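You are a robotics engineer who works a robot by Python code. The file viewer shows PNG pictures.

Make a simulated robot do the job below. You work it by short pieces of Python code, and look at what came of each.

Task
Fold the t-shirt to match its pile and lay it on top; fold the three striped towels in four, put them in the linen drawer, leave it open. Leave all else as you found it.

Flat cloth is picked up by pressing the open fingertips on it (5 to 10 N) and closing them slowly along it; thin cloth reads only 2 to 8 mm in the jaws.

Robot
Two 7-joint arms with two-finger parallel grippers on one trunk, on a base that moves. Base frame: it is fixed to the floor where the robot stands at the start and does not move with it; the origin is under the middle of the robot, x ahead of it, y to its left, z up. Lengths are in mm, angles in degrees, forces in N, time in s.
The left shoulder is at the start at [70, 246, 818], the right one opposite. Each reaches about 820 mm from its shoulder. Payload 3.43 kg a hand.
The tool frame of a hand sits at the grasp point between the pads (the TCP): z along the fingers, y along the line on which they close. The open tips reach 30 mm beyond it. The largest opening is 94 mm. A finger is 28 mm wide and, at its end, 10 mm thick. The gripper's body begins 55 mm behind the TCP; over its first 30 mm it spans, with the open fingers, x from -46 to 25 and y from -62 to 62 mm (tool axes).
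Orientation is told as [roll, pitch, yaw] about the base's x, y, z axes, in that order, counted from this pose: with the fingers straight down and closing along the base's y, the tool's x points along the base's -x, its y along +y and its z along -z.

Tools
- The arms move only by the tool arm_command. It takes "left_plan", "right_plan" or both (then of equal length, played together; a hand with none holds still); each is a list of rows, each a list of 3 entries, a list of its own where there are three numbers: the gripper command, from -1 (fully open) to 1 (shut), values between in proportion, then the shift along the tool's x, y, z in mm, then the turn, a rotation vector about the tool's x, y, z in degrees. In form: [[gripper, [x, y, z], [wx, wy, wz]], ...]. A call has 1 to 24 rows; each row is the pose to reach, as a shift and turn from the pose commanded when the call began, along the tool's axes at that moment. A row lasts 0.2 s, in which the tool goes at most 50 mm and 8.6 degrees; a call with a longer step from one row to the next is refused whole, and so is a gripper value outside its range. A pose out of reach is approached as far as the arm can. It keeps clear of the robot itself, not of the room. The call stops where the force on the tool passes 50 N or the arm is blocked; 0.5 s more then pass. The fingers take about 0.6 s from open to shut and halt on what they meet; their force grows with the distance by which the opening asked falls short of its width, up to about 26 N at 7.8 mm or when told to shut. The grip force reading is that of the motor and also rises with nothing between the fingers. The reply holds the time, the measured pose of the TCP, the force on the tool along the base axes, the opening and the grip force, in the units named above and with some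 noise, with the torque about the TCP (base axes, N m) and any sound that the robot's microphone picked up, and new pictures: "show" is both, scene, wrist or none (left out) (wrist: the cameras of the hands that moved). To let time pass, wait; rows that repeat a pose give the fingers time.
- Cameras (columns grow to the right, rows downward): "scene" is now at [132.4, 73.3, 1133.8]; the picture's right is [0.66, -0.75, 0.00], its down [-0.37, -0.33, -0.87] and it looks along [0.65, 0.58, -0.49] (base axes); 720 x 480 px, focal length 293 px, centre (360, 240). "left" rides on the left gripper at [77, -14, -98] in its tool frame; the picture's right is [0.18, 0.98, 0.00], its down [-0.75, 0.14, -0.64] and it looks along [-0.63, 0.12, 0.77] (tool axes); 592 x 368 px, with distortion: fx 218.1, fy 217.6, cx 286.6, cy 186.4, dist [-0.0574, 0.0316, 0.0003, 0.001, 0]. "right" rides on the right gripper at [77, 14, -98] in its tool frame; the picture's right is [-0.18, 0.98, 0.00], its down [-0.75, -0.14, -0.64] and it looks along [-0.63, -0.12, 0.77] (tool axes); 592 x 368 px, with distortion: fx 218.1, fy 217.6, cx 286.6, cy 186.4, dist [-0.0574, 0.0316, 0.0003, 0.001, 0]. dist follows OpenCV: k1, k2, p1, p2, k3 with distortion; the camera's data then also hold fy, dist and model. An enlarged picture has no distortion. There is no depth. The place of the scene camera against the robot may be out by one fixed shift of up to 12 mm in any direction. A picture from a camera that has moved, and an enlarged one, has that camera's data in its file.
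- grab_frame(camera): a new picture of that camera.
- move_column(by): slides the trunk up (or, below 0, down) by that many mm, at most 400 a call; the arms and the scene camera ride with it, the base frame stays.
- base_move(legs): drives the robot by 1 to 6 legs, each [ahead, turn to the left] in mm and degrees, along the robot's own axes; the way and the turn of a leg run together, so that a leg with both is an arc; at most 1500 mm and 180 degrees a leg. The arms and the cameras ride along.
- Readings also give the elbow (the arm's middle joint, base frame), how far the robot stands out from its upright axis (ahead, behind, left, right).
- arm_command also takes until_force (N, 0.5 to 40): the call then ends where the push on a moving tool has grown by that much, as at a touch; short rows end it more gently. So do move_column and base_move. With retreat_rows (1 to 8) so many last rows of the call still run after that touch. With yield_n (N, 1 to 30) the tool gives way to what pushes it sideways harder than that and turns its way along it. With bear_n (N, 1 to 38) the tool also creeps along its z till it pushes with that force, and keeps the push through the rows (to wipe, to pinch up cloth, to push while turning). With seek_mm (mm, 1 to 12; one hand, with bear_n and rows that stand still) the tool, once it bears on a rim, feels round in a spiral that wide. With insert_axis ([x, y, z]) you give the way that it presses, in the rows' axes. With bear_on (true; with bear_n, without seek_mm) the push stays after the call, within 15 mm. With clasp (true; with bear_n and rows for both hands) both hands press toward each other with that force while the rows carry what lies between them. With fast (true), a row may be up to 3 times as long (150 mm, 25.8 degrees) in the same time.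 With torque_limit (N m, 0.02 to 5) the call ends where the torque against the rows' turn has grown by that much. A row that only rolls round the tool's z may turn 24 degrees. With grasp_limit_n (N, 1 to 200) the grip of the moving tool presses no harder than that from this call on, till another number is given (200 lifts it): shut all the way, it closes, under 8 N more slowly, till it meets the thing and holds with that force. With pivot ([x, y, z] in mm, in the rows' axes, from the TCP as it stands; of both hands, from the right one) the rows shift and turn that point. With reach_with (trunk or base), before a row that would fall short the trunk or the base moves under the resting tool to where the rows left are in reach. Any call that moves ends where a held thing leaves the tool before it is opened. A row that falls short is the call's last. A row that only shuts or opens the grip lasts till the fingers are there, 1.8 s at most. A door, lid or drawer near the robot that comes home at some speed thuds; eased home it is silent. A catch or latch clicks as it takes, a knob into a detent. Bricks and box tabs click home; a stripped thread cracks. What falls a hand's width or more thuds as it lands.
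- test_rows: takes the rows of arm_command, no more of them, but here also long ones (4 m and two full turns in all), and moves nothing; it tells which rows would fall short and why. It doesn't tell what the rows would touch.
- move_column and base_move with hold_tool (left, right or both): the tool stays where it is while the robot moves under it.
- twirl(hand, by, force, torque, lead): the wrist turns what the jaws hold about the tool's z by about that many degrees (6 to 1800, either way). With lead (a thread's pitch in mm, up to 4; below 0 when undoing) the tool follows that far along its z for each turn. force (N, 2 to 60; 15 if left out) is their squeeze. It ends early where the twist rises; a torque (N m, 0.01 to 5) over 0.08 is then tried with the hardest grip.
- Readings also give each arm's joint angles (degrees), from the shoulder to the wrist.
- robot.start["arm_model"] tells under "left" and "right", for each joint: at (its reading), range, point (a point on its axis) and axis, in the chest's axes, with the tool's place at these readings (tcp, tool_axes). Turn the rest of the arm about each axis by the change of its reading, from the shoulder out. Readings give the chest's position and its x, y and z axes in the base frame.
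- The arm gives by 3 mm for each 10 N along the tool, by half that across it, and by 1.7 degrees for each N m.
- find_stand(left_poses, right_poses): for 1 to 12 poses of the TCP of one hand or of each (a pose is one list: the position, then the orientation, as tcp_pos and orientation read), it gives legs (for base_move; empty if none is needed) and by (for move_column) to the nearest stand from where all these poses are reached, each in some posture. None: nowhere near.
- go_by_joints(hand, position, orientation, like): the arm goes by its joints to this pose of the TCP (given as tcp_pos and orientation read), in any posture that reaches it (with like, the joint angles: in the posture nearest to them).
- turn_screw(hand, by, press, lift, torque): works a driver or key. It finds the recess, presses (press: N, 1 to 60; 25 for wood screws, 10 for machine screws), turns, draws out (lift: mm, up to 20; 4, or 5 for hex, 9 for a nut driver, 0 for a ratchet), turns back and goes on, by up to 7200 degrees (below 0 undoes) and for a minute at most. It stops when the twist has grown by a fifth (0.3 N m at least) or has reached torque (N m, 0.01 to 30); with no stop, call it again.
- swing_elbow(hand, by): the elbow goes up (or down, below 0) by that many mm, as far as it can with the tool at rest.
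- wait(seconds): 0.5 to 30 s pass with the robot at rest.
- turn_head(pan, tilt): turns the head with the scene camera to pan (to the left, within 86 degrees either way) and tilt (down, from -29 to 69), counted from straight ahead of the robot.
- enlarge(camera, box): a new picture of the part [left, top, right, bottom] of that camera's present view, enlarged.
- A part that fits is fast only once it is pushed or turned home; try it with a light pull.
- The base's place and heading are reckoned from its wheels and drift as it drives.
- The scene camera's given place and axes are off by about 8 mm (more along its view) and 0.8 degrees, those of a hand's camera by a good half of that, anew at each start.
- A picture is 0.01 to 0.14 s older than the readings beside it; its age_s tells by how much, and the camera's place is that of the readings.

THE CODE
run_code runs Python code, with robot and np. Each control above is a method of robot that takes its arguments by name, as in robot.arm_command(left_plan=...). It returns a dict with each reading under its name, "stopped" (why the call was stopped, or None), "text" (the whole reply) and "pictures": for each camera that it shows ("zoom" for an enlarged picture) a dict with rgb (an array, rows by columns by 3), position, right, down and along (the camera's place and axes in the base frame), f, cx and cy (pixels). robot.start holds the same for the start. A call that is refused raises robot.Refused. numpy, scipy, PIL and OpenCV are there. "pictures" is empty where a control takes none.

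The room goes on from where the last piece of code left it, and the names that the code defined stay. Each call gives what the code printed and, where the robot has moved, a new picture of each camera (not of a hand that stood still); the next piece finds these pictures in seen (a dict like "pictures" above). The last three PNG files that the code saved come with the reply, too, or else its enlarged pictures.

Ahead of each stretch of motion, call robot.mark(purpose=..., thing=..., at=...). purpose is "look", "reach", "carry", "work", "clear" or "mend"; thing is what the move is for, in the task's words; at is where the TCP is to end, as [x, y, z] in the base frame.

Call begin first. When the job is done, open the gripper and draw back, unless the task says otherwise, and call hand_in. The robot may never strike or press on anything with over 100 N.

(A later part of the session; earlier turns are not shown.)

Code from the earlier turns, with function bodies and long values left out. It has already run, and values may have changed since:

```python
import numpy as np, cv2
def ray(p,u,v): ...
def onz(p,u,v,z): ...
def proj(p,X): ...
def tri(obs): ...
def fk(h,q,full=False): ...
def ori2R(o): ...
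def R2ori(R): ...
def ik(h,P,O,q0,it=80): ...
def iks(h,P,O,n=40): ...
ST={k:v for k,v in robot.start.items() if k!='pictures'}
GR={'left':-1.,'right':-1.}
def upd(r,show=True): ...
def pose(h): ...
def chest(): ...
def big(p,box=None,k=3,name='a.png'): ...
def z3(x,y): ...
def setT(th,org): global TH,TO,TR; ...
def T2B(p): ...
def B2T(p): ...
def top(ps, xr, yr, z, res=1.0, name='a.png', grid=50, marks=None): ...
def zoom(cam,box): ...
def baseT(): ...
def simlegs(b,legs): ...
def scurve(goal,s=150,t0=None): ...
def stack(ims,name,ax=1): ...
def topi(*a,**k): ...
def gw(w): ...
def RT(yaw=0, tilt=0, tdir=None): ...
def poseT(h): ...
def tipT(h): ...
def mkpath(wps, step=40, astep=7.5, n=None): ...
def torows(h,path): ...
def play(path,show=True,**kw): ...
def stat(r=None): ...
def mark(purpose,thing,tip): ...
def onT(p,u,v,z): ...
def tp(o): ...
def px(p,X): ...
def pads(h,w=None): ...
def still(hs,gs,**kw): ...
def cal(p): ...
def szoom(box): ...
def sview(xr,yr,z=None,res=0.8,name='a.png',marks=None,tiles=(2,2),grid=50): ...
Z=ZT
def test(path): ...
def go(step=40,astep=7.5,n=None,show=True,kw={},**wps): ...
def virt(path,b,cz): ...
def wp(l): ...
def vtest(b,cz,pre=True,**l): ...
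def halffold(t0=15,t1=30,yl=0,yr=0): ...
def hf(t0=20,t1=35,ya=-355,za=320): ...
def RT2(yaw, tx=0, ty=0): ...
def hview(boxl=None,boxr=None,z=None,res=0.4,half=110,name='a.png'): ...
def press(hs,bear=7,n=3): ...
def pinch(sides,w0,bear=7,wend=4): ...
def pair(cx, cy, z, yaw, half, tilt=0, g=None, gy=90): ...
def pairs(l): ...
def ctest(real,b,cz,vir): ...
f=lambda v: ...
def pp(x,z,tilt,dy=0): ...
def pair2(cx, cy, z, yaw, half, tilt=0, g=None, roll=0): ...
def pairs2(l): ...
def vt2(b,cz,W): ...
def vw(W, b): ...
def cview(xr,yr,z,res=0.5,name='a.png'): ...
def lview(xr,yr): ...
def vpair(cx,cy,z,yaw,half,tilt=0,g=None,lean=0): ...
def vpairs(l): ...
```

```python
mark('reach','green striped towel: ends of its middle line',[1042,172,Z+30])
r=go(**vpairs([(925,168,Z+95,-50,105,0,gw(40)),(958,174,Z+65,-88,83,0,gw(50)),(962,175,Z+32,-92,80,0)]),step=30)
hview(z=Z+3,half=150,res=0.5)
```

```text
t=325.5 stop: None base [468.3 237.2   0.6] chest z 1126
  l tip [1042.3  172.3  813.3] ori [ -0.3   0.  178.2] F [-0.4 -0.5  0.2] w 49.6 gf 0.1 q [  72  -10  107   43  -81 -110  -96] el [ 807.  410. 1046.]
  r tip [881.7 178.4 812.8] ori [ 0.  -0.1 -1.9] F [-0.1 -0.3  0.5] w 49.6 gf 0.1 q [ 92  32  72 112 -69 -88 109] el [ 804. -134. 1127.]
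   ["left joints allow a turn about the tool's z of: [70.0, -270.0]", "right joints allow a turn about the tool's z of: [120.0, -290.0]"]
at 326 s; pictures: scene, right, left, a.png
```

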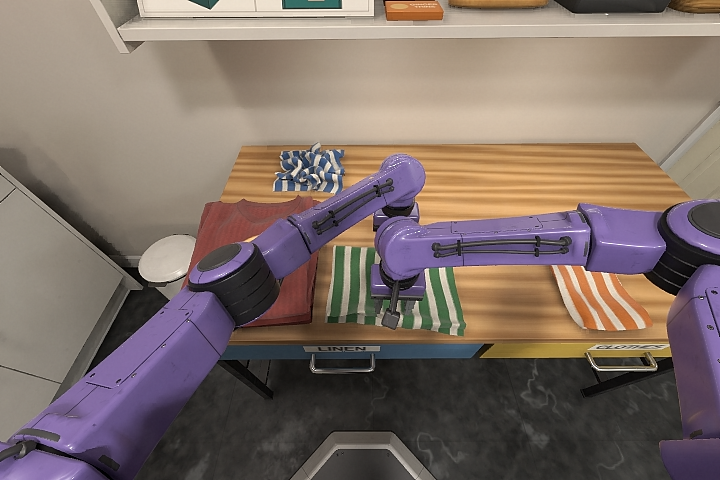

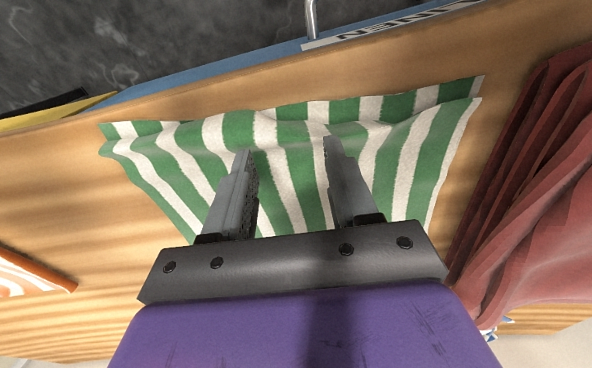

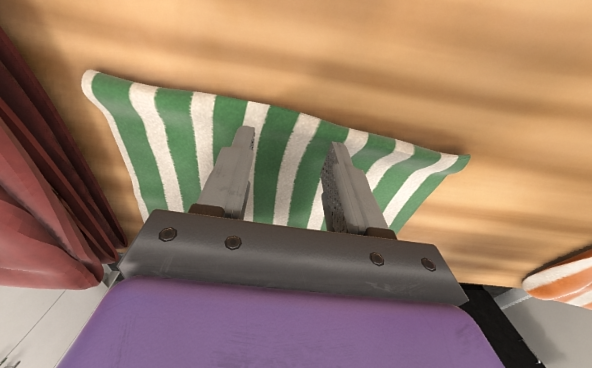

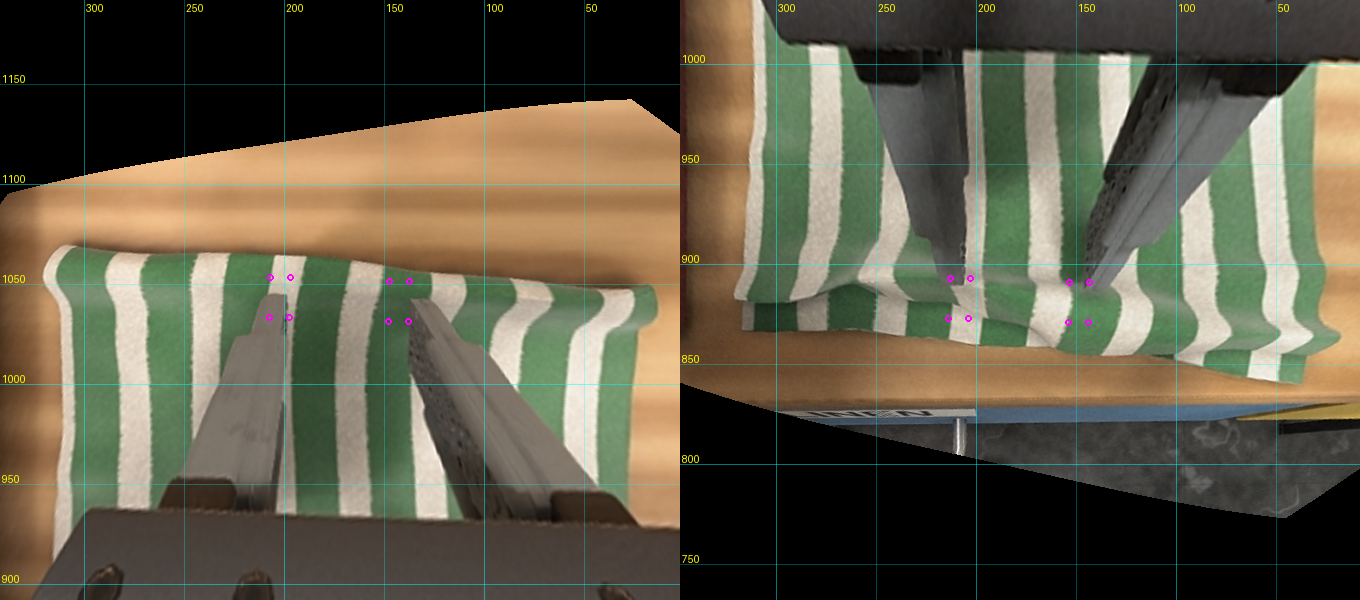

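```python
mark('work','green striped towel: fold in four',[1041,168,Z+180])
r=go(left=[([1042,168,Z+5],)],right=[([887,175,Z+5],)],step=14,show=False)
r=press(['left','right']);stat(r)
r=pinch(dict(left=0,right=0),49)
r=go(**vpairs([(964.5,171.5,Z+100,-92.6,77.7,5),(960,165,Z+180,-85,78,22)]),step=25)
za=zoom('left',[150,0,450,190]);zb=zoom('right',[150,0,450,190])
```

```text
t=327.7 stop: None base [468.3 237.2   0.6] chest z 1125
  l tip [1042.3  167.6  782.1] ori [ -0.1   0.2 178.1] F [0.2 1.3 8.5] w 49.6 gf 0.0 q [  70  -13  106   38  -86 -104 -101] el [ 800.  396. 1037.]
  r tip [887.  175.3 782.8] ori [ 0.3 -0.2 -1.9] F [ 0.8 -0.6  7.1] w 49.6 gf 0.0 q [ 88  32  72 110 -74 -86 107] el [ 804. -134. 1107.]
   ["left joints allow a turn about the tool's z of: [70.0, -270.0]", "right joints allow a turn about the tool's z of: [70.0, -280.0]"]
t=335.3 stop: None base [468.3 237.2   0.6] chest z 1125
  l tip [1042.   167.3  782.1] ori [  0.1   0.1 177.9] F [-2.  -1.2  6.4] w 8.1 gf 14.4 q [  70  -12  106   38  -85 -104 -101] el [ 800.  397. 1037.]
  r tip [886.6 176.  782.9] ori [ 0.4 -0.2 -2.1] F [0.2 1.1 6.8] w 4.0 gf 4.8 q [ 88  32  72 110 -74 -85 107] el [ 804. -134. 1108.]
   ["left joints allow a turn about the tool's z of: [70.0, -270.0]", "right joints allow a turn about the tool's z of: [70.0, -280.0]"]
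t=337.5 stop: None base [468.3 237.2   0.6] chest z 1125
  l tip [1038.2  172.1  957.3] ori [  21.8    0.1 -174.8] F [-0.2  0.9 -0.2] w 2.2 gf 25.5 q [  75    7  120   70  -69 -110  -83] el [ 822.  497. 1063.]
  r tip [884.  157.3 957.6] ori [-22.2   0.4   4.9] F [-0.1  0.5 -0.1] w 2.5 gf 26.2 q [ 116   20   71  107  -34 -118  116] el [ 799.  -76. 1242.]
   ["left joints allow a turn about the tool's z of: [90.0, -310.0]", "right joints allow a turn about the tool's z of: [110.0, -320.0]"]
at 338 s; pictures: scene, right, left, 581_zoom.png, 582_zoom.png
```

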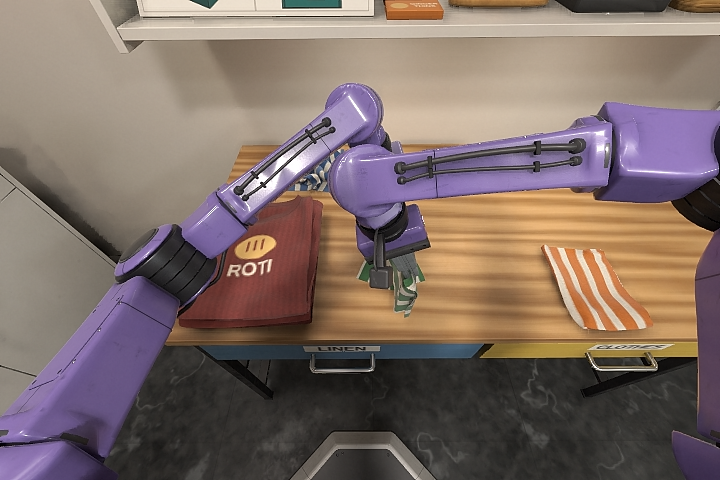

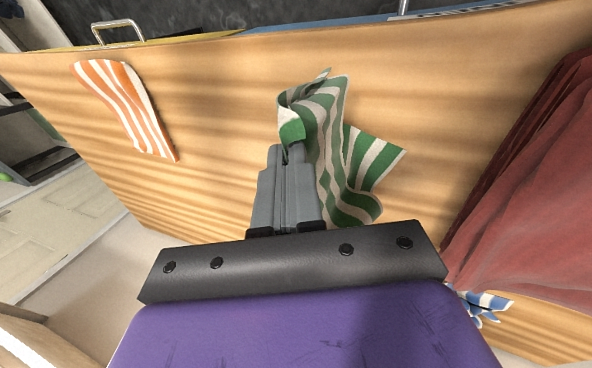

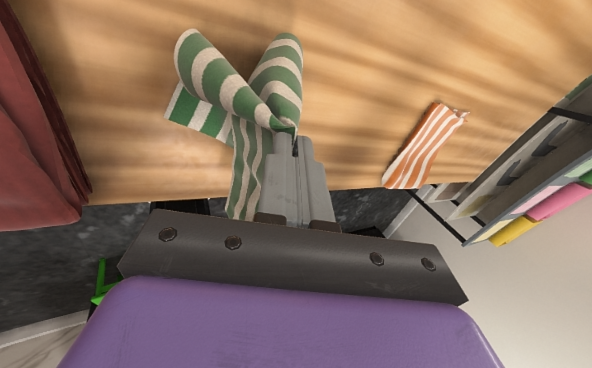

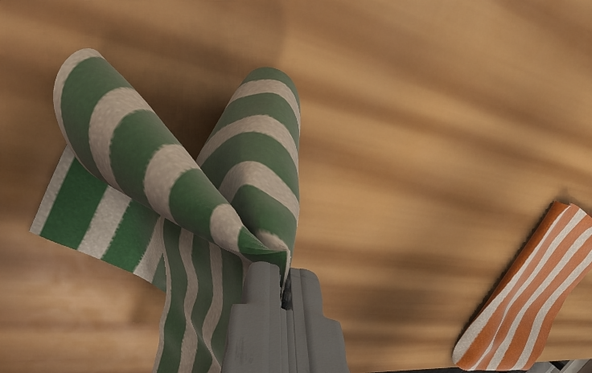

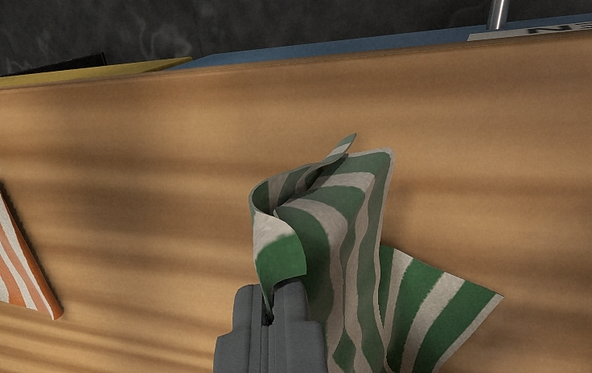

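```python
Sa=dict(seen);zs=szoom([340,230,450,330])
print(onT(zb,503,297,Z+2),onT(za,30,232,Z+2),onT(za,68,145,Z+2),onT(za,163,290,Z+2))
_=top([zs],(860,1160),(20,320),Z+2,0.4)
```

```text
[977.  254.4 783. ] [978.  254.5 783. ] [1033.5  231.7  783. ] [940.2 166.6 783. ]
at 340 s; pictures: a.png
```

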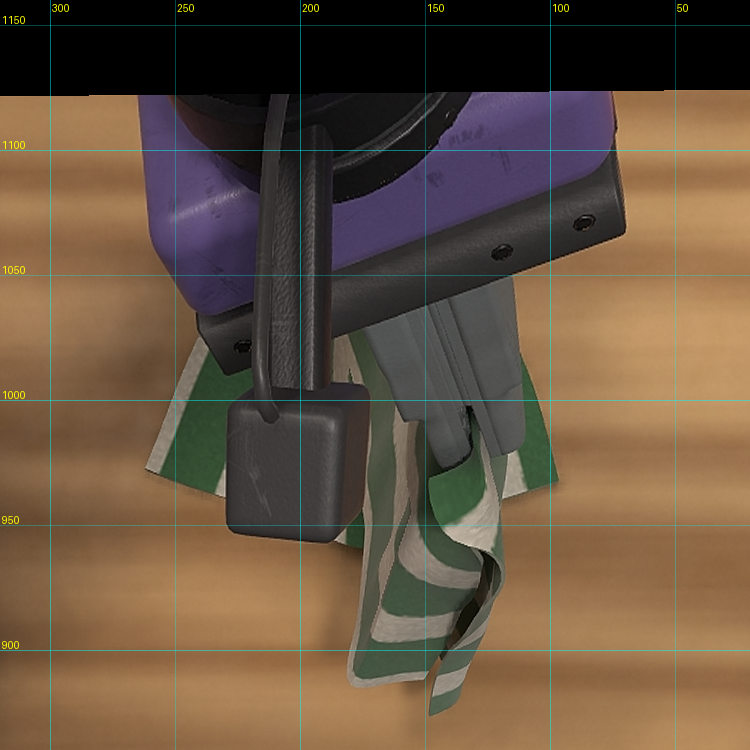

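```python
mark('mend','green striped towel: set it down behind its near corners',[1110,172,Z+70])
r=go(left=[([1075,172,Z+140],RT(-178,10,-20)),([1115,172,Z+70],RT(-180,22,-10))],right=[([925,162,Z+200],RT(2,12,-60)),([1005,168,Z+185],RT(0,28,0))],step=22,show=False)
r=still(['left'],[gw(38)])
r=go(left=[([1110,230,Z+130],RT(-160,20,-10)),([1020,330,Z+160],RT(-110,10,0)),([985,300,Z+140],RT(-100,0,0))],right=[([1010,165,Z+185],),([1120,168,Z+150],RT(0,34,0)),([1215,170,Z+55],RT(0,42,0))],step=26)
```

```text
15 rows: right hand would fall short: row 2, 3 (row 2: the arm would meet the other arm; short by 13.0 mm and 0.0 degrees; the last pose is in reach with the trunk moved by -300.0 mm; with reach_with the robot looks for a place from which the rows are in reach)
Traceback (most recent call last):
  File "code116", line 4, in <module>
    r=go(left=[([1110,230,Z+130],RT(-160,20,-10)),([1020,330,Z+160],RT(-110,10,0)),([985,300,Z+140],RT(-100,0,0))],right=[([1010,165,Z+185],),([1120,168,Z+150],RT(0,34,0)),([1215,170,Z+55],RT(0,42,0))],step=26)
  File "code30", line 8, in go
    assert test(pa),'not in reach'
           ~~~~^^^^
AssertionError: not in reach
at 343 s; pictures: scene, right, left
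```

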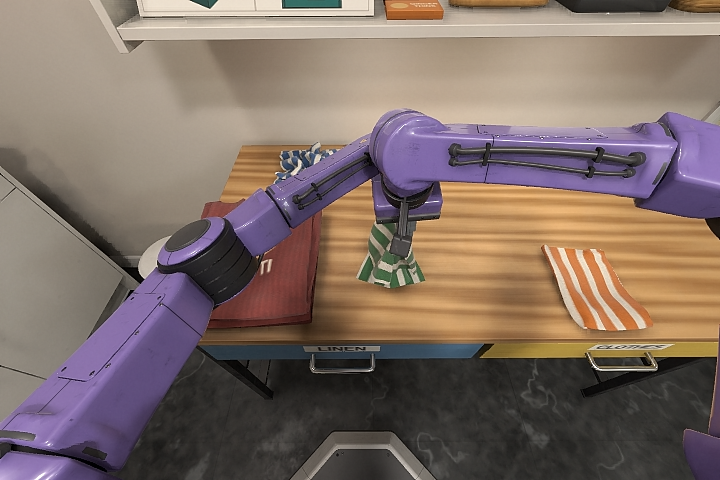

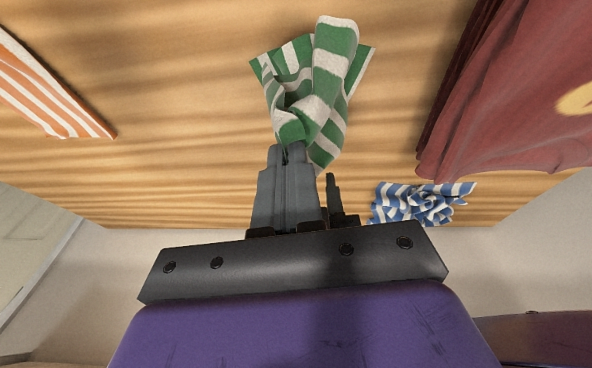

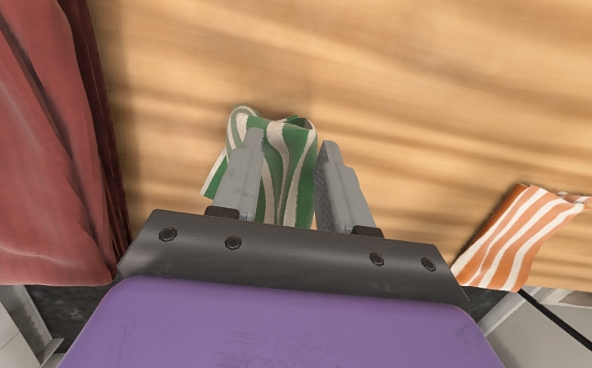

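```python
import inspect
print(tipT('left'), tipT('right'), baseT())
```

```text
[1088.9  170.6  900.4] [954.1 163.9 978. ] [468.3 237.2   0.6]
at 343 s; pictures: none, as the robot has not moved
```

```python
for h in ('left','right'):
    p,R=poseT(h);print(h,p,R.round(2),GR[h])
print({k:v for k,v in ST.items() if k not in('text','pictures')})
from PIL import Image
ims=[robot.grab_frame(camera=c)['pictures'][c]['rgb'] for c in('scene','left','right')]
Image.fromarray(ims[0]).resize((1440,960),Image.LANCZOS).save('a.png')
Image.fromarray(np.hstack(ims[1:])).save('b.png')
```

```text
left [1082.1  172.3  929.6] [[ 1.   0.   0.2]
 [ 0.  -1.  -0.1]
 [ 0.2  0.1 -1. ]] 0.19148936170212771
right [ 946.7  167.3 1006.9] [[-1.  -0.   0.2]
 [-0.   1.  -0.1]
 [-0.2 -0.1 -1. ]] 1.0
{'stopped': None, 'clock': 343.0, 'left_tcp_pos': [931.8, 576.6, 929.6], 'left_orientation': [3.7, 13.0, -155.7], 'left_force': [0.2, -0.4, -0.2], 'left_torque': [0.05, 0.0, -0.01], 'left_width': 38.1, 'left_finger_force': 0.1, 'left_joint angles': [78.9, -4.8, 108.0, 52.8, -85.4, -105.9, -91.9], 'left_elbow': [589.0, 718.0, 1079.0], 'right_tcp_pos': [808.8, 519.7, 1006.9], 'right_orientation': [-7.2, -14.1, 25.0], 'right_force': [-0.2, 0.0, 0.0], 'right_torque': [0.01, -0.02, 0.0], 'right_width': 2.5, 'right_finger_force': 25.2, 'right_joint angles': [111.6, 30.5, 78.3, 108.7, -54.7, -105.4, 109.0], 'right_elbow': [779.0, 188.0, 1217.0], 'trunk travel left (down, up)': [-705.0, 135.0], 'robot x, y, heading': [340.5, 399.5, 23.3], 'stands out': [690.0, 270.0, 310.0, 430.0], 'chest position': [341.4, 400.8, 1124.6], 'chest axes': [[0.9188, 0.3948, -0.0002], [-0.3948, 0.9188, 0.0001], [0.0002, 0.0, 1.0]], 'head pan, tilt': [-0.1, 51.9], 'arm_model': {'left': {'at': [160.32, -15.31, -59.98, 112.08, 50.97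, -86.4, -41.04], 'range': [[-66.0, 170.0], [-23.0, 147.0], [-147.0, 147.0], [2.0, 144.0], [-164.0, 164.0], [-164.0, 164.0], [-172.0, 172.0]], 'point': [[69.9, 177.0, 0.1], [69.9, 246.2, 0.1], [98.1, 223.2, 79.0], [180.2, 194.4, 264.4], [236.5, 289.9, 258.1], [324.3, 488.5, 190.3], [324.3, 488.5, 135.3]], 'axis': [[0.0, -1.0, -0.0001], [-0.9416, 0.0, 0.3367], [-0.3247, 0.2642, -0.9082], [-0.7708, 0.4825, 0.416], [-0.3859, -0.8732, 0.2978], [0.5683, -0.6534, 0.5001], [0.0005, 0.0003, 1.0]], 'slides': [False, False, False, False, False, False, False], 'tcp': [324.2, 488.5, 0.3], 'tool_axes': [[-1.0, 0.0009, 0.0005], [0.0009, 1.0, -0.0003], [-0.0005, -0.0003, -1.0]]}, 'right': {'at': [151.58, 9.1, 69.77, 90.31, 4.0, -106.26, 101.84], 'range': [[-66.0, 170.0], [-23.0, 147.0], [-147.0, 147.0], [2.0, 144.0], [-164.0, 164.0], [-164.0, 164.0], [-172.0, 172.0]], 'point': [[69.9, -177.2, 0.1], [69.9, -246.4, 0.0], [110.7, -260.1, 75.5], [217.1, -264.8, 250.5], [270.9, -170.1, 272.1], [355.6, 40.9, 263.3], [355.7, 40.9, 208.3]], 'axis': [[0.0, -1.0, -0.0001], [0.8795, 0.0001, -0.4759], [0.4699, -0.1583, 0.8684], [-0.7992, 0.3414, 0.4947], [0.3723, 0.9273, -0.0386], [0.8481, 0.1781, -0.499], [0.001, 0.0014, -1.0]], 'slides': [False, False, False, False, False, False, False], 'tcp': [355.8, 41.1, 73.3], 'tool_axes': [[-1.0, 0.0002, -0.001], [0.0002, 1.0, 0.0014], [0.001, 0.0014, -1.0]]}}, "left joints allow a turn about the tool's z of": [80.0, -260.0], "right joints allow a turn about the tool's z of": [70.0, -160.0], 'left_mean force': [-0.54, -0.89, -0.27], 'right_mean force': [0.49, 0.18, -0.48], 'right hand out of reach, approached as far as the arm can': 'row 10 (row 10: joint 4 at its end (1 is at the shoulder); short by 7.0 mm and 1.0 degrees)', 'stopped in row 3 (right hand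)': "the force on the tool changed by as much as was asked; the commanded pose now lies on the row's line, as far along as the tool got", 'stops so far': 1, 'stopped in row 7 (left hand)': 'the arm was blocked (arm near the other arm); the commanded pose is now the measured one'}
at 344 s; pictures: a.png, b.png
```

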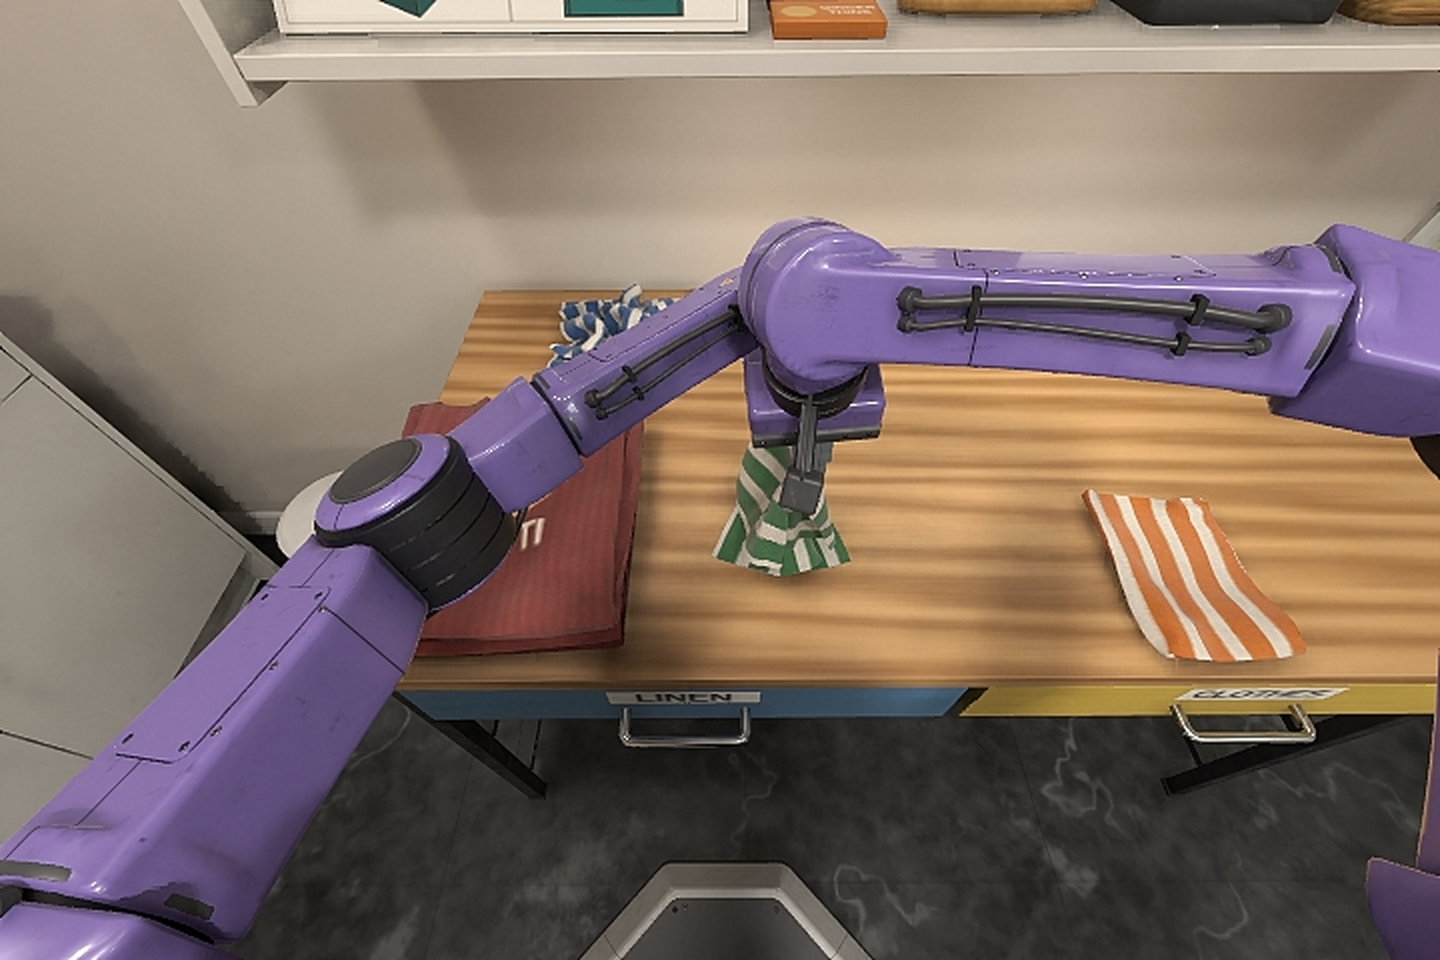

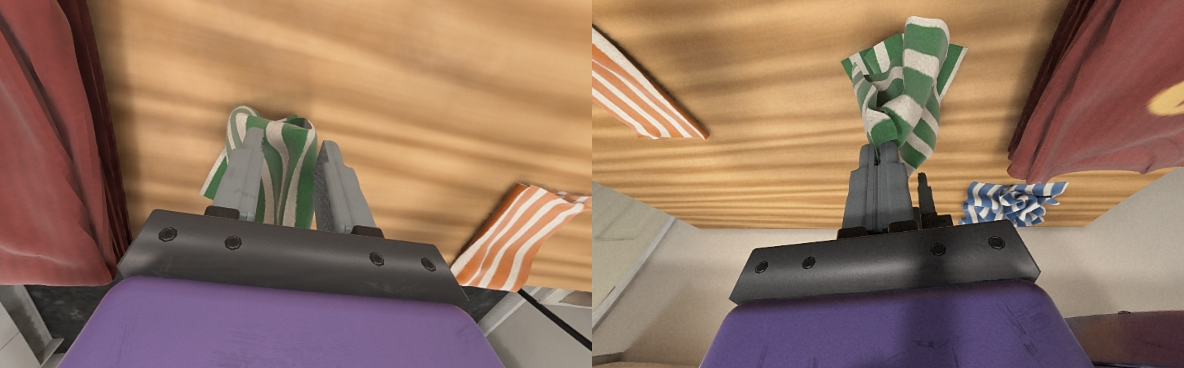

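```python
mark('mend','green striped towel',(975,320,Z+130))
r=go(left=[((1095,250,Z+130),RT(-165,10,-10),gw(38)),((1040,325,Z+140),RT(-125,5,0),gw(38)),((975,325,Z+135),RT(-92,1.5,0),gw(38))])
pa=mkpath(dict(right=[((1060,165,Z+175),RT(0,26,0),1),((1160,165,Z+115),RT(0,36,0),1),((1225,165,Z+55),RT(0,42,0),1)]))
print(test(pa))
```

```text
t=346.9 stop: None base [468.3 237.2   0.6] chest z 1125
  l tip [975.2 324.8 915.3] ori [  1.8  -0.1 -91.9] F [-0.  -1.1 -0.1] w 38.1 gf 0.0 q [  86   31   97   97  -57 -115   11] el [ 798.  614. 1108.]
  r tip [953.9 163.9 978. ] ori [ -7.2 -14.1   2.3] F [-0.2  0.1  0. ] w 2.5 gf 26.4 q [ 112   30   78  109  -55 -105  109] el [ 791. -127. 1217.]
   ["left joints allow a turn about the tool's z of: [210.0, -230.0]", 'stops so far: 1']
True
at 347 s; pictures: scene, left
```

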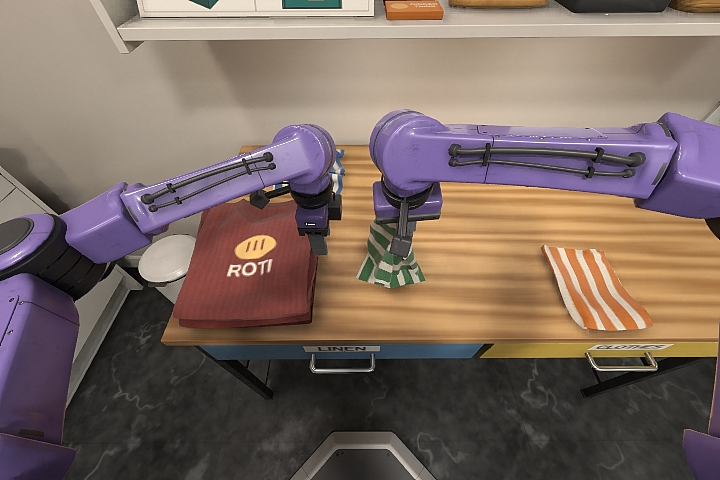

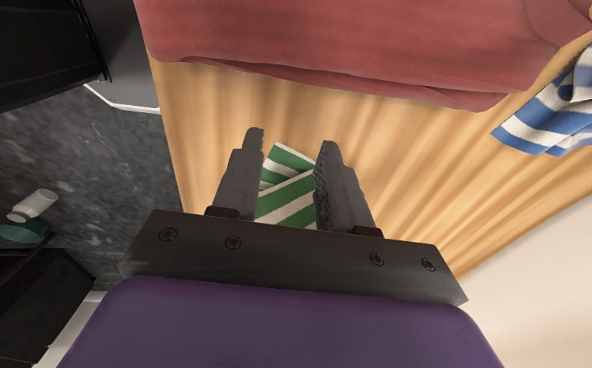

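```python
mark('mend','green striped towel',(1225,165,Z+55))
r=play(pa)
zs=szoom([310,190,470,310])
Image.fromarray(zs['rgb']).save('a.png')
```

```text
t=349.1 stop: None base [468.3 237.2   0.6] chest z 1124
  l tip [975.3 324.7 915.3] ori [  1.7  -0.1 -92. ] F [-1.1  0.3 -0.3] w 38.1 gf 0.0 q [  86   31   97   97  -56 -116   11] el [ 798.  614. 1107.]
  r tip [1224.2  165.2  836.4] ori [ -0.2 -41.9   0.3] F [-0.4 -0.9  1.5] w 2.5 gf 26.0 q [  84   13   77   58 -110  -58   79] el [ 829.  -43. 1087.]
   ["right joints allow a turn about the tool's z of: [100.0, -250.0]", 'stops so far: 1']
at 349 s; pictures: scene, right, a.png
```

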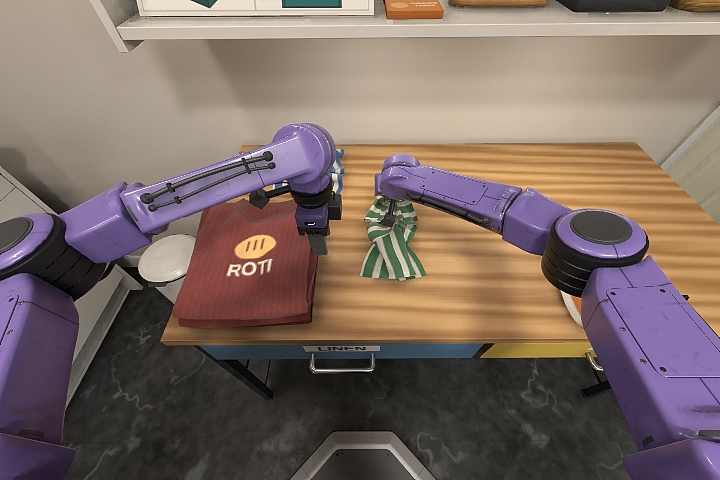

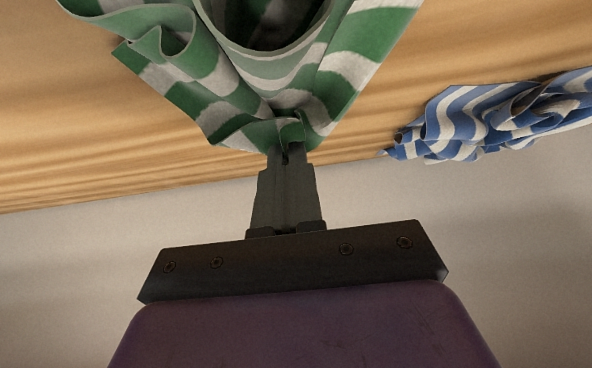

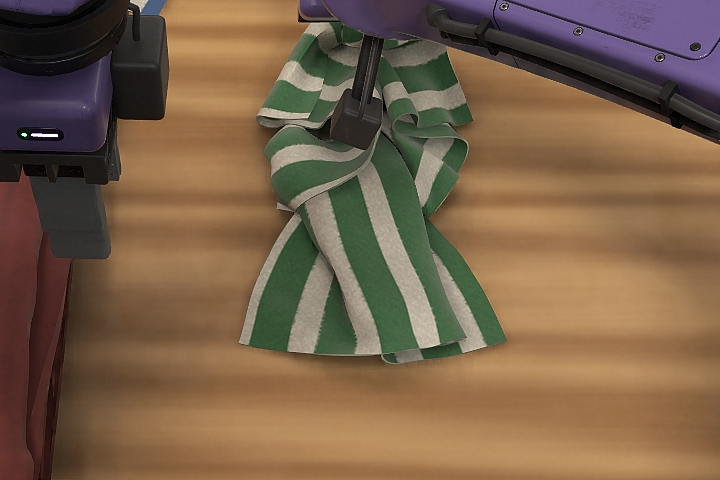

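```python
ps=cview((920,1120),(50,300),Z+2,0.3,'a.png')
zs=ps[1]
zz=szoom([350,245,440,305]);Image.fromarray(zz['rgb']).save('b.png')
```

```text
at 349 s; pictures: a.png, b.png
```

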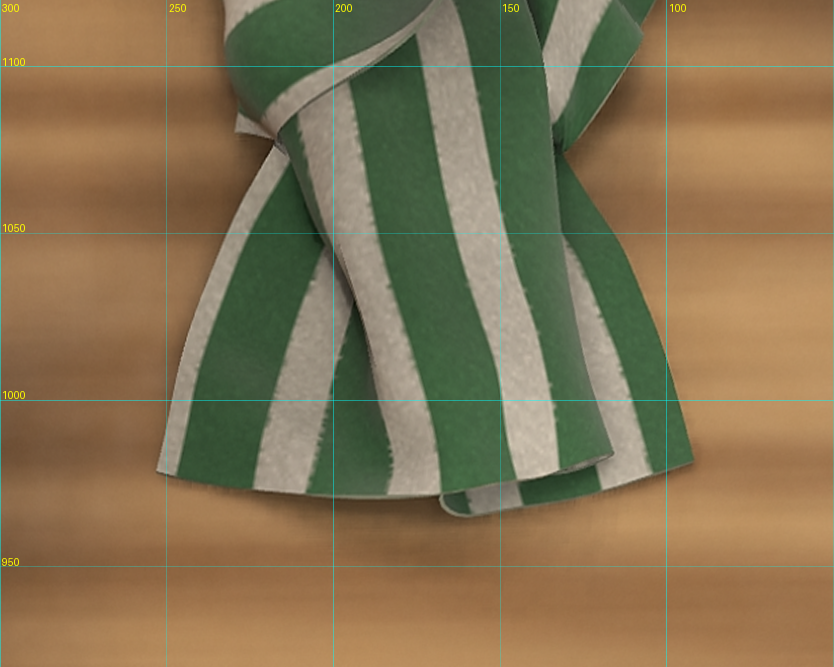

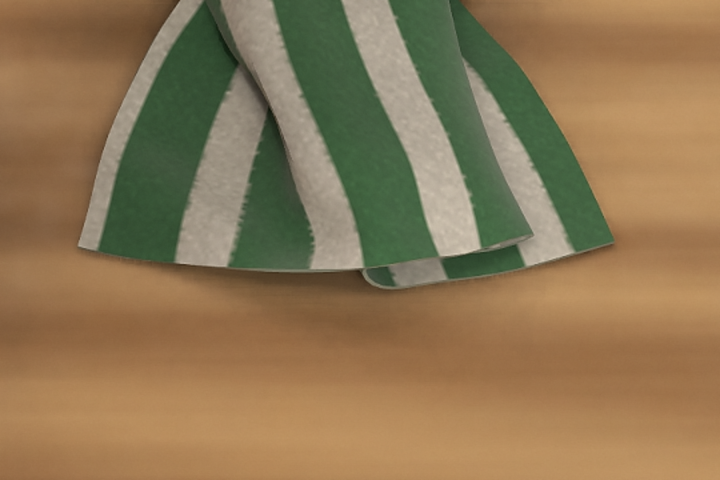

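```python
mark('mend','green striped towel',(988,229,Z+25))
still(['right'],[gw(38)]*2)
r=go(left=[((975,325,Z+135),RT(-92,1.5,0),gw(38)),((980,295,Z+110),RT(-96,1.5,-8),gw(38)),((986,240,Z+60),RT(-100,1.5,-10),gw(38)),((988,229,Z+25),RT(-100,1.5,-10),gw(38))],
     right=[((1185,160,Z+115),RT(5,34,0),gw(38)),((1095,100,Z+140),RT(45,18,0),gw(38)),((1010,50,Z+110),RT(85,6,0),gw(38)),((985,45,Z+80),RT(100,1.5,10),gw(38))])
hview()
```

```text
t=354.4 stop: None base [468.3 237.2   0.6] chest z 1125
  l tip [988.3 229.2 805.8] ori [  1.4   0.2 -99.7] F [-0.3 -0.7  0.9] w 38.1 gf 0.0 q [  74   12   95   78  -74 -106   -1] el [ 815.  520. 1045.]
  r tip [985.1  45.8 860.3] ori [-1.6 -0.2 99.7] F [-0.2  0.2  0.1] w 38.4 gf 0.1 q [  88   49   85  101  -63 -100  -16] el [ 756. -204. 1115.]
   ["left joints allow a turn about the tool's z of: [170.0, -180.0]", "right joints allow a turn about the tool's z of: [270.0, -160.0]", 'stops so far: 1']
at 354 s; pictures: scene, right, left, a.png
```

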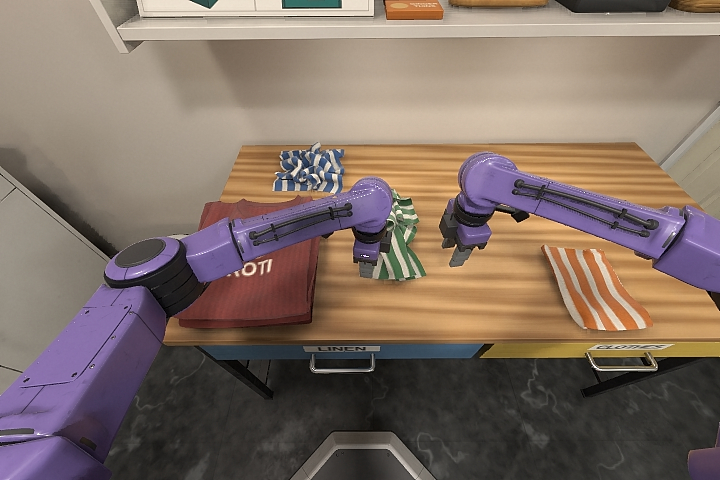

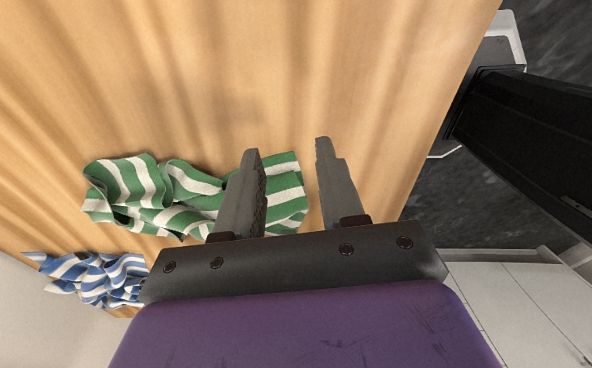

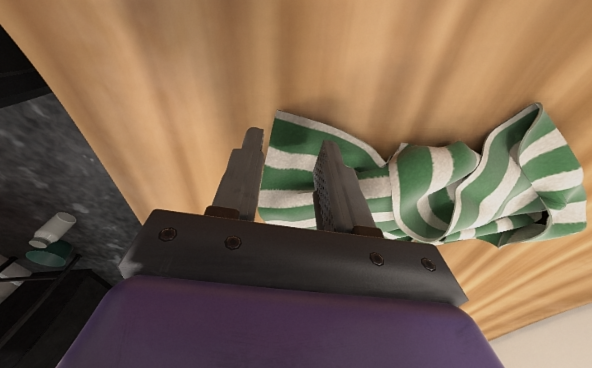

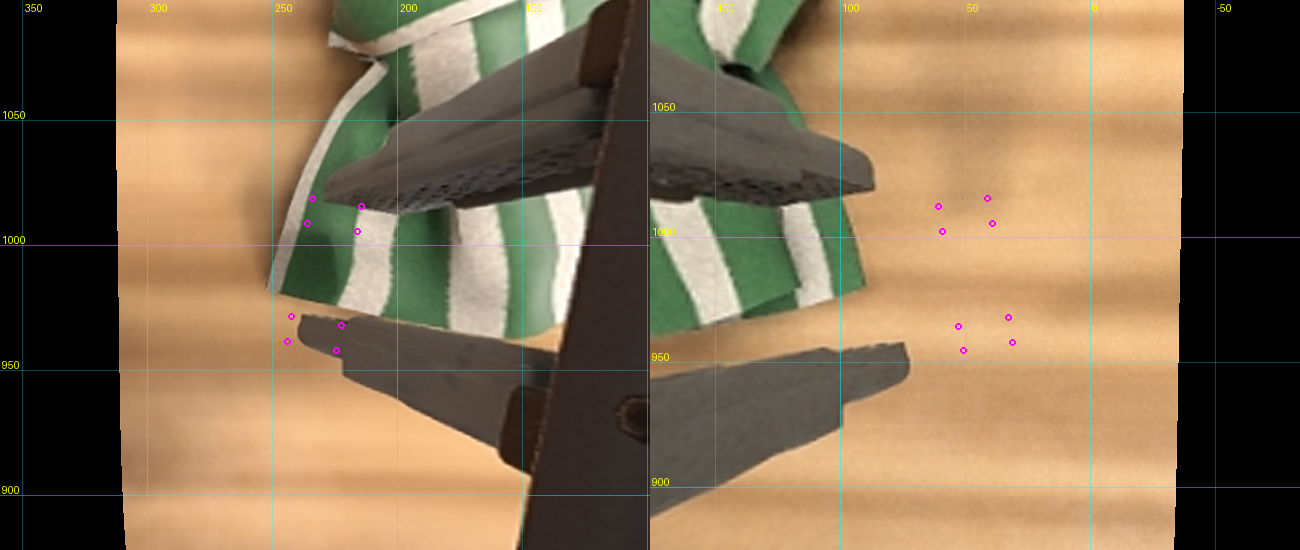

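```python
mark('mend','green striped towel',(989,230,Z))
go(left=[((989.5,230,Z+4),RT(-101,1.5,-11),gw(38))],show=False)
press(['left']);pinch({'left':1},38)
if ST['left_width']>1.0:
    mark('mend','green striped towel',(985,305,Z+45))
    go(left=[((988,245,Z+25),RT(-98,1.5,-8),1),((985,305,Z+45),RT(-90,1.5,0),1)])
hview()
```

```text
t=358.2 stop: None base [468.3 237.2   0.6] chest z 1125
  l tip [1005.3  226.6  781.3] ori [   1.7    0.  -101.2] F [-2.9  0.1  6.6] w 3.7 gf 5.8 q [  72    9   94   71  -77 -101   -9] el [ 814.  505. 1038.]
  r tip [984.2  45.8 861. ] ori [-1.6 -0.2 99.7] F [-0.5 -0.2 -0.2] w 38.4 gf 0.0 q [  88   49   85  102  -63 -100  -16] el [ 756. -204. 1115.]
   ["left joints allow a turn about the tool's z of: [160.0, -220.0]", 'stops so far: 1']
t=359.5 stop: None base [468.3 237.2   0.6] chest z 1125
  l tip [986.  304.3 823.1] ori [  1.4   0.  -90. ] F [ 0.1 -0.5 -0.1] w 3.1 gf 3.7 q [  77   26   93   90  -70 -105    6] el [ 802.  589. 1065.]
  r tip [985.   45.5 860.5] ori [-1.6 -0.3 99.6] F [-0.2 -0.1  0.3] w 38.4 gf 0.2 q [  88   49   85  102  -63 -100  -16] el [ 756. -204. 1115.]
   ["left joints allow a turn about the tool's z of: [180.0, -220.0]", 'stops so far: 1']
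at 360 s; pictures: scene, left, a.png
```

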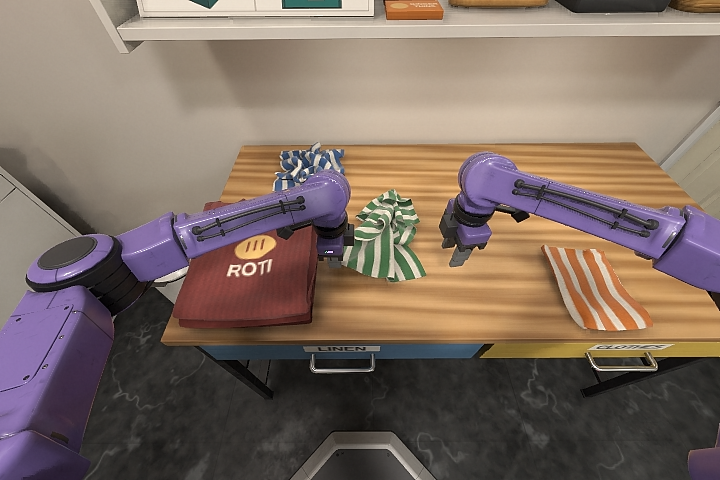

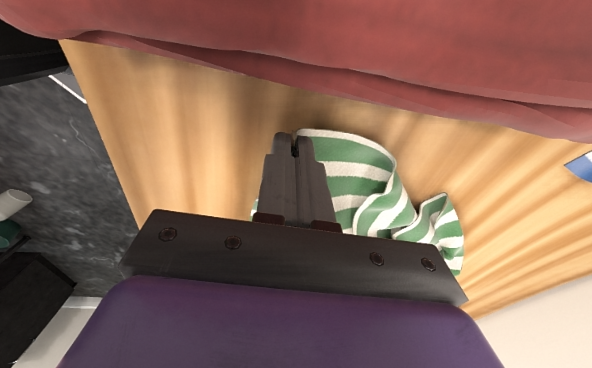

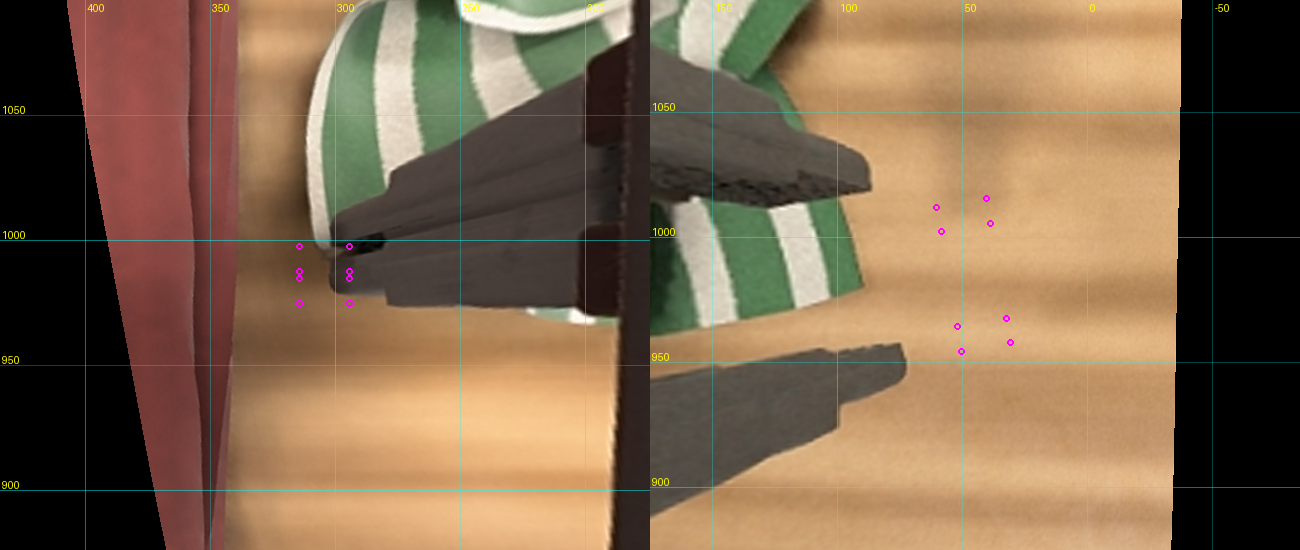

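```python
r=robot.grab_frame(camera='left');print(r['text'][:1500])
z=zoom('left',[230,90,400,200]);Image.fromarray(z['rgb']).save('b.png')
ps=cview((920,1120),(50,350),Z+2,0.35,'a.png')
```

```text
taken
at 360 s; pictures: b.png, a.png
```

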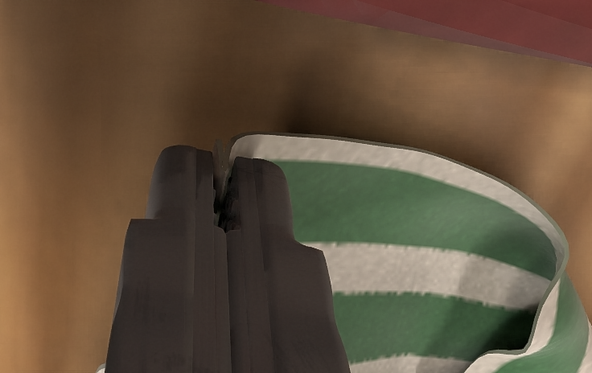

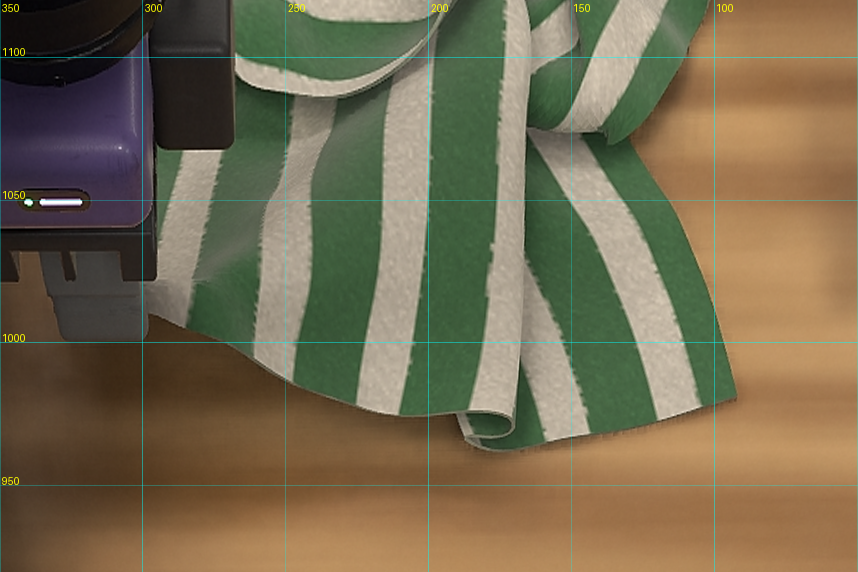

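```python
mark('mend','green striped towel',(987,118,Z))
r=go(left=[((985,305,Z+45),RT(-90,1.5,0),1)]*3,right=[((986,95,Z+55),RT(104,1.5,14),gw(38)),((987,117,Z+25),RT(105,1.5,15),gw(38)),((987.5,118,Z+4),RT(105,1.5,15),gw(38))],kw=dict(grasp_limit_n=200))
hview()
```

```text
t=361.5 stop: None base [468.3 237.2   0.6] chest z 1125
  l tip [985.2 305.3 825.6] ori [  1.4   0.1 -90. ] F [ 0.2 -0.4 -0.3] w 3.1 gf 4.1 q [  76   26   94   90  -70 -106    7] el [ 802.  589. 1063.]
  r tip [987.2 117.6 784.9] ori [ -1.7   0.5 105.1] F [0.1 0.1 0.3] w 38.4 gf 0.0 q [ 80  36  83  94 -73 -92 -17] el [ 791. -150. 1079.]
   ["left joints allow a turn about the tool's z of: [180.0, -220.0]", "right joints allow a turn about the tool's z of: [260.0, -150.0]", 'stops so far: 1']
at 362 s; pictures: scene, right, a.png
```

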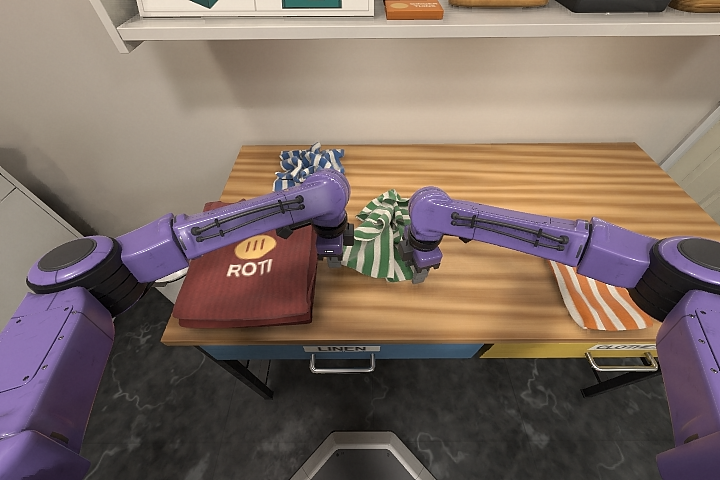

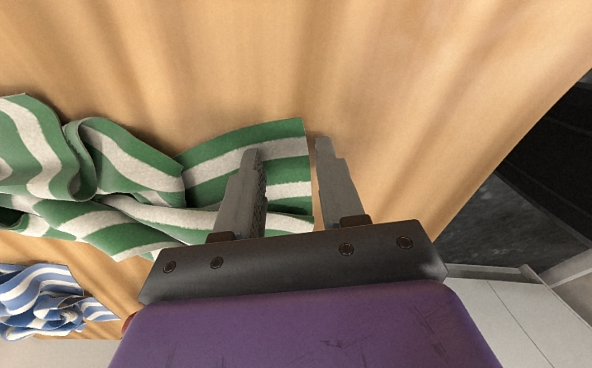

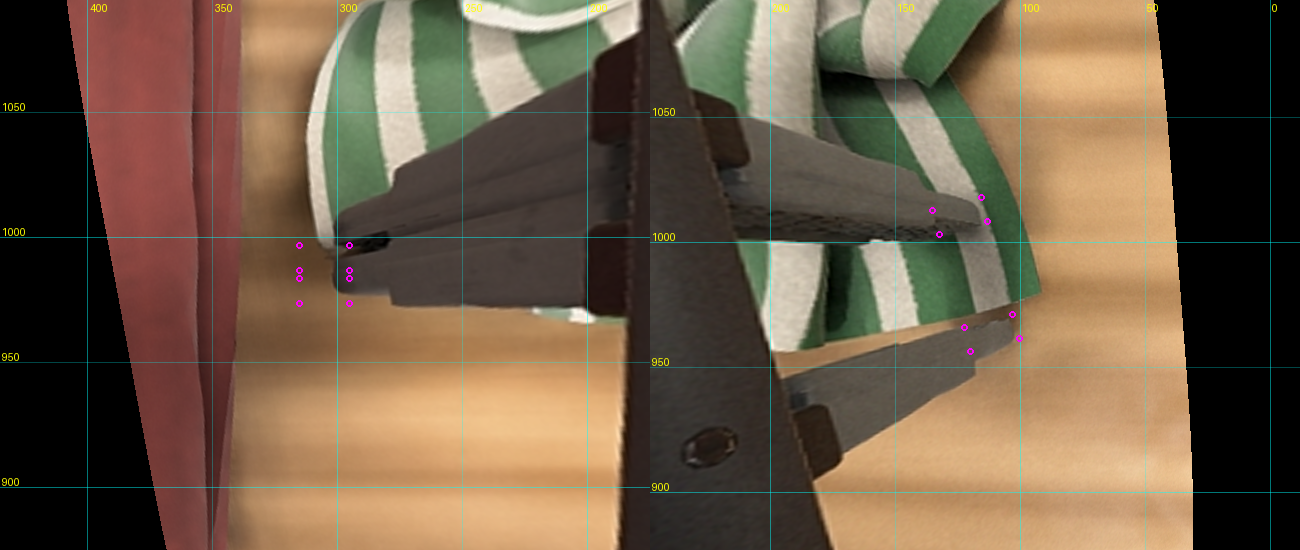

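```python
press(['right']);pinch({'right':-1},38)
if ST['right_width']>1.0:
    mark('mend','green striped towel',(960,300,Z+110))
    r=go(left=[((983,304,Z+60),RT(-90,1.5,0),1),((960,290,Z+110),RT(-90,0,0),1)],right=[((995,112,Z+35),RT(100,1.5,10),1),((960,60,Z+110),RT(90,0,0),1)],kw=dict(grasp_limit_n=200))
```

```text
t=363.9 stop: None base [468.3 237.2   0.6] chest z 1125
  l tip [984.4 305.4 826.1] ori [  1.5   0.1 -90. ] F [ 0.3 -0.6 -0.2] w 3.1 gf 4.2 q [  76   26   94   90  -70 -106    7] el [ 802.  589. 1063.]
  r tip [1003.5  122.2  781.5] ori [ -1.5   0.3 105.2] F [-2.3 -0.7  6.7] w 3.7 gf 5.3 q [ 80  33  83  88 -72 -91 -20] el [ 798. -137. 1078.]
   ["right joints allow a turn about the tool's z of: [260.0, -150.0]", 'stops so far: 1']
t=365.3 stop: None base [468.3 237.2   0.6] chest z 1124
  l tip [961.2 291.1 891.2] ori [ -0.2   0.  -90. ] F [-0.6 -0.5 -0.6] w 3.1 gf 3.6 q [  84   26   94   95  -58 -113   15] el [ 808.  589. 1100.]
  r tip [960.6  60.1 888. ] ori [-0.2 -0.2 90.2] F [0.3 0.2 0. ] w 3.1 gf 4.4 q [  94   49   83  106  -57 -102   -1] el [ 755. -205. 1136.]
   ["left joints allow a turn about the tool's z of: [210.0, -220.0]", "right joints allow a turn about the tool's z of: [250.0, -200.0]", 'stops so far: 1']
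at 365 s; pictures: scene, right, left
```

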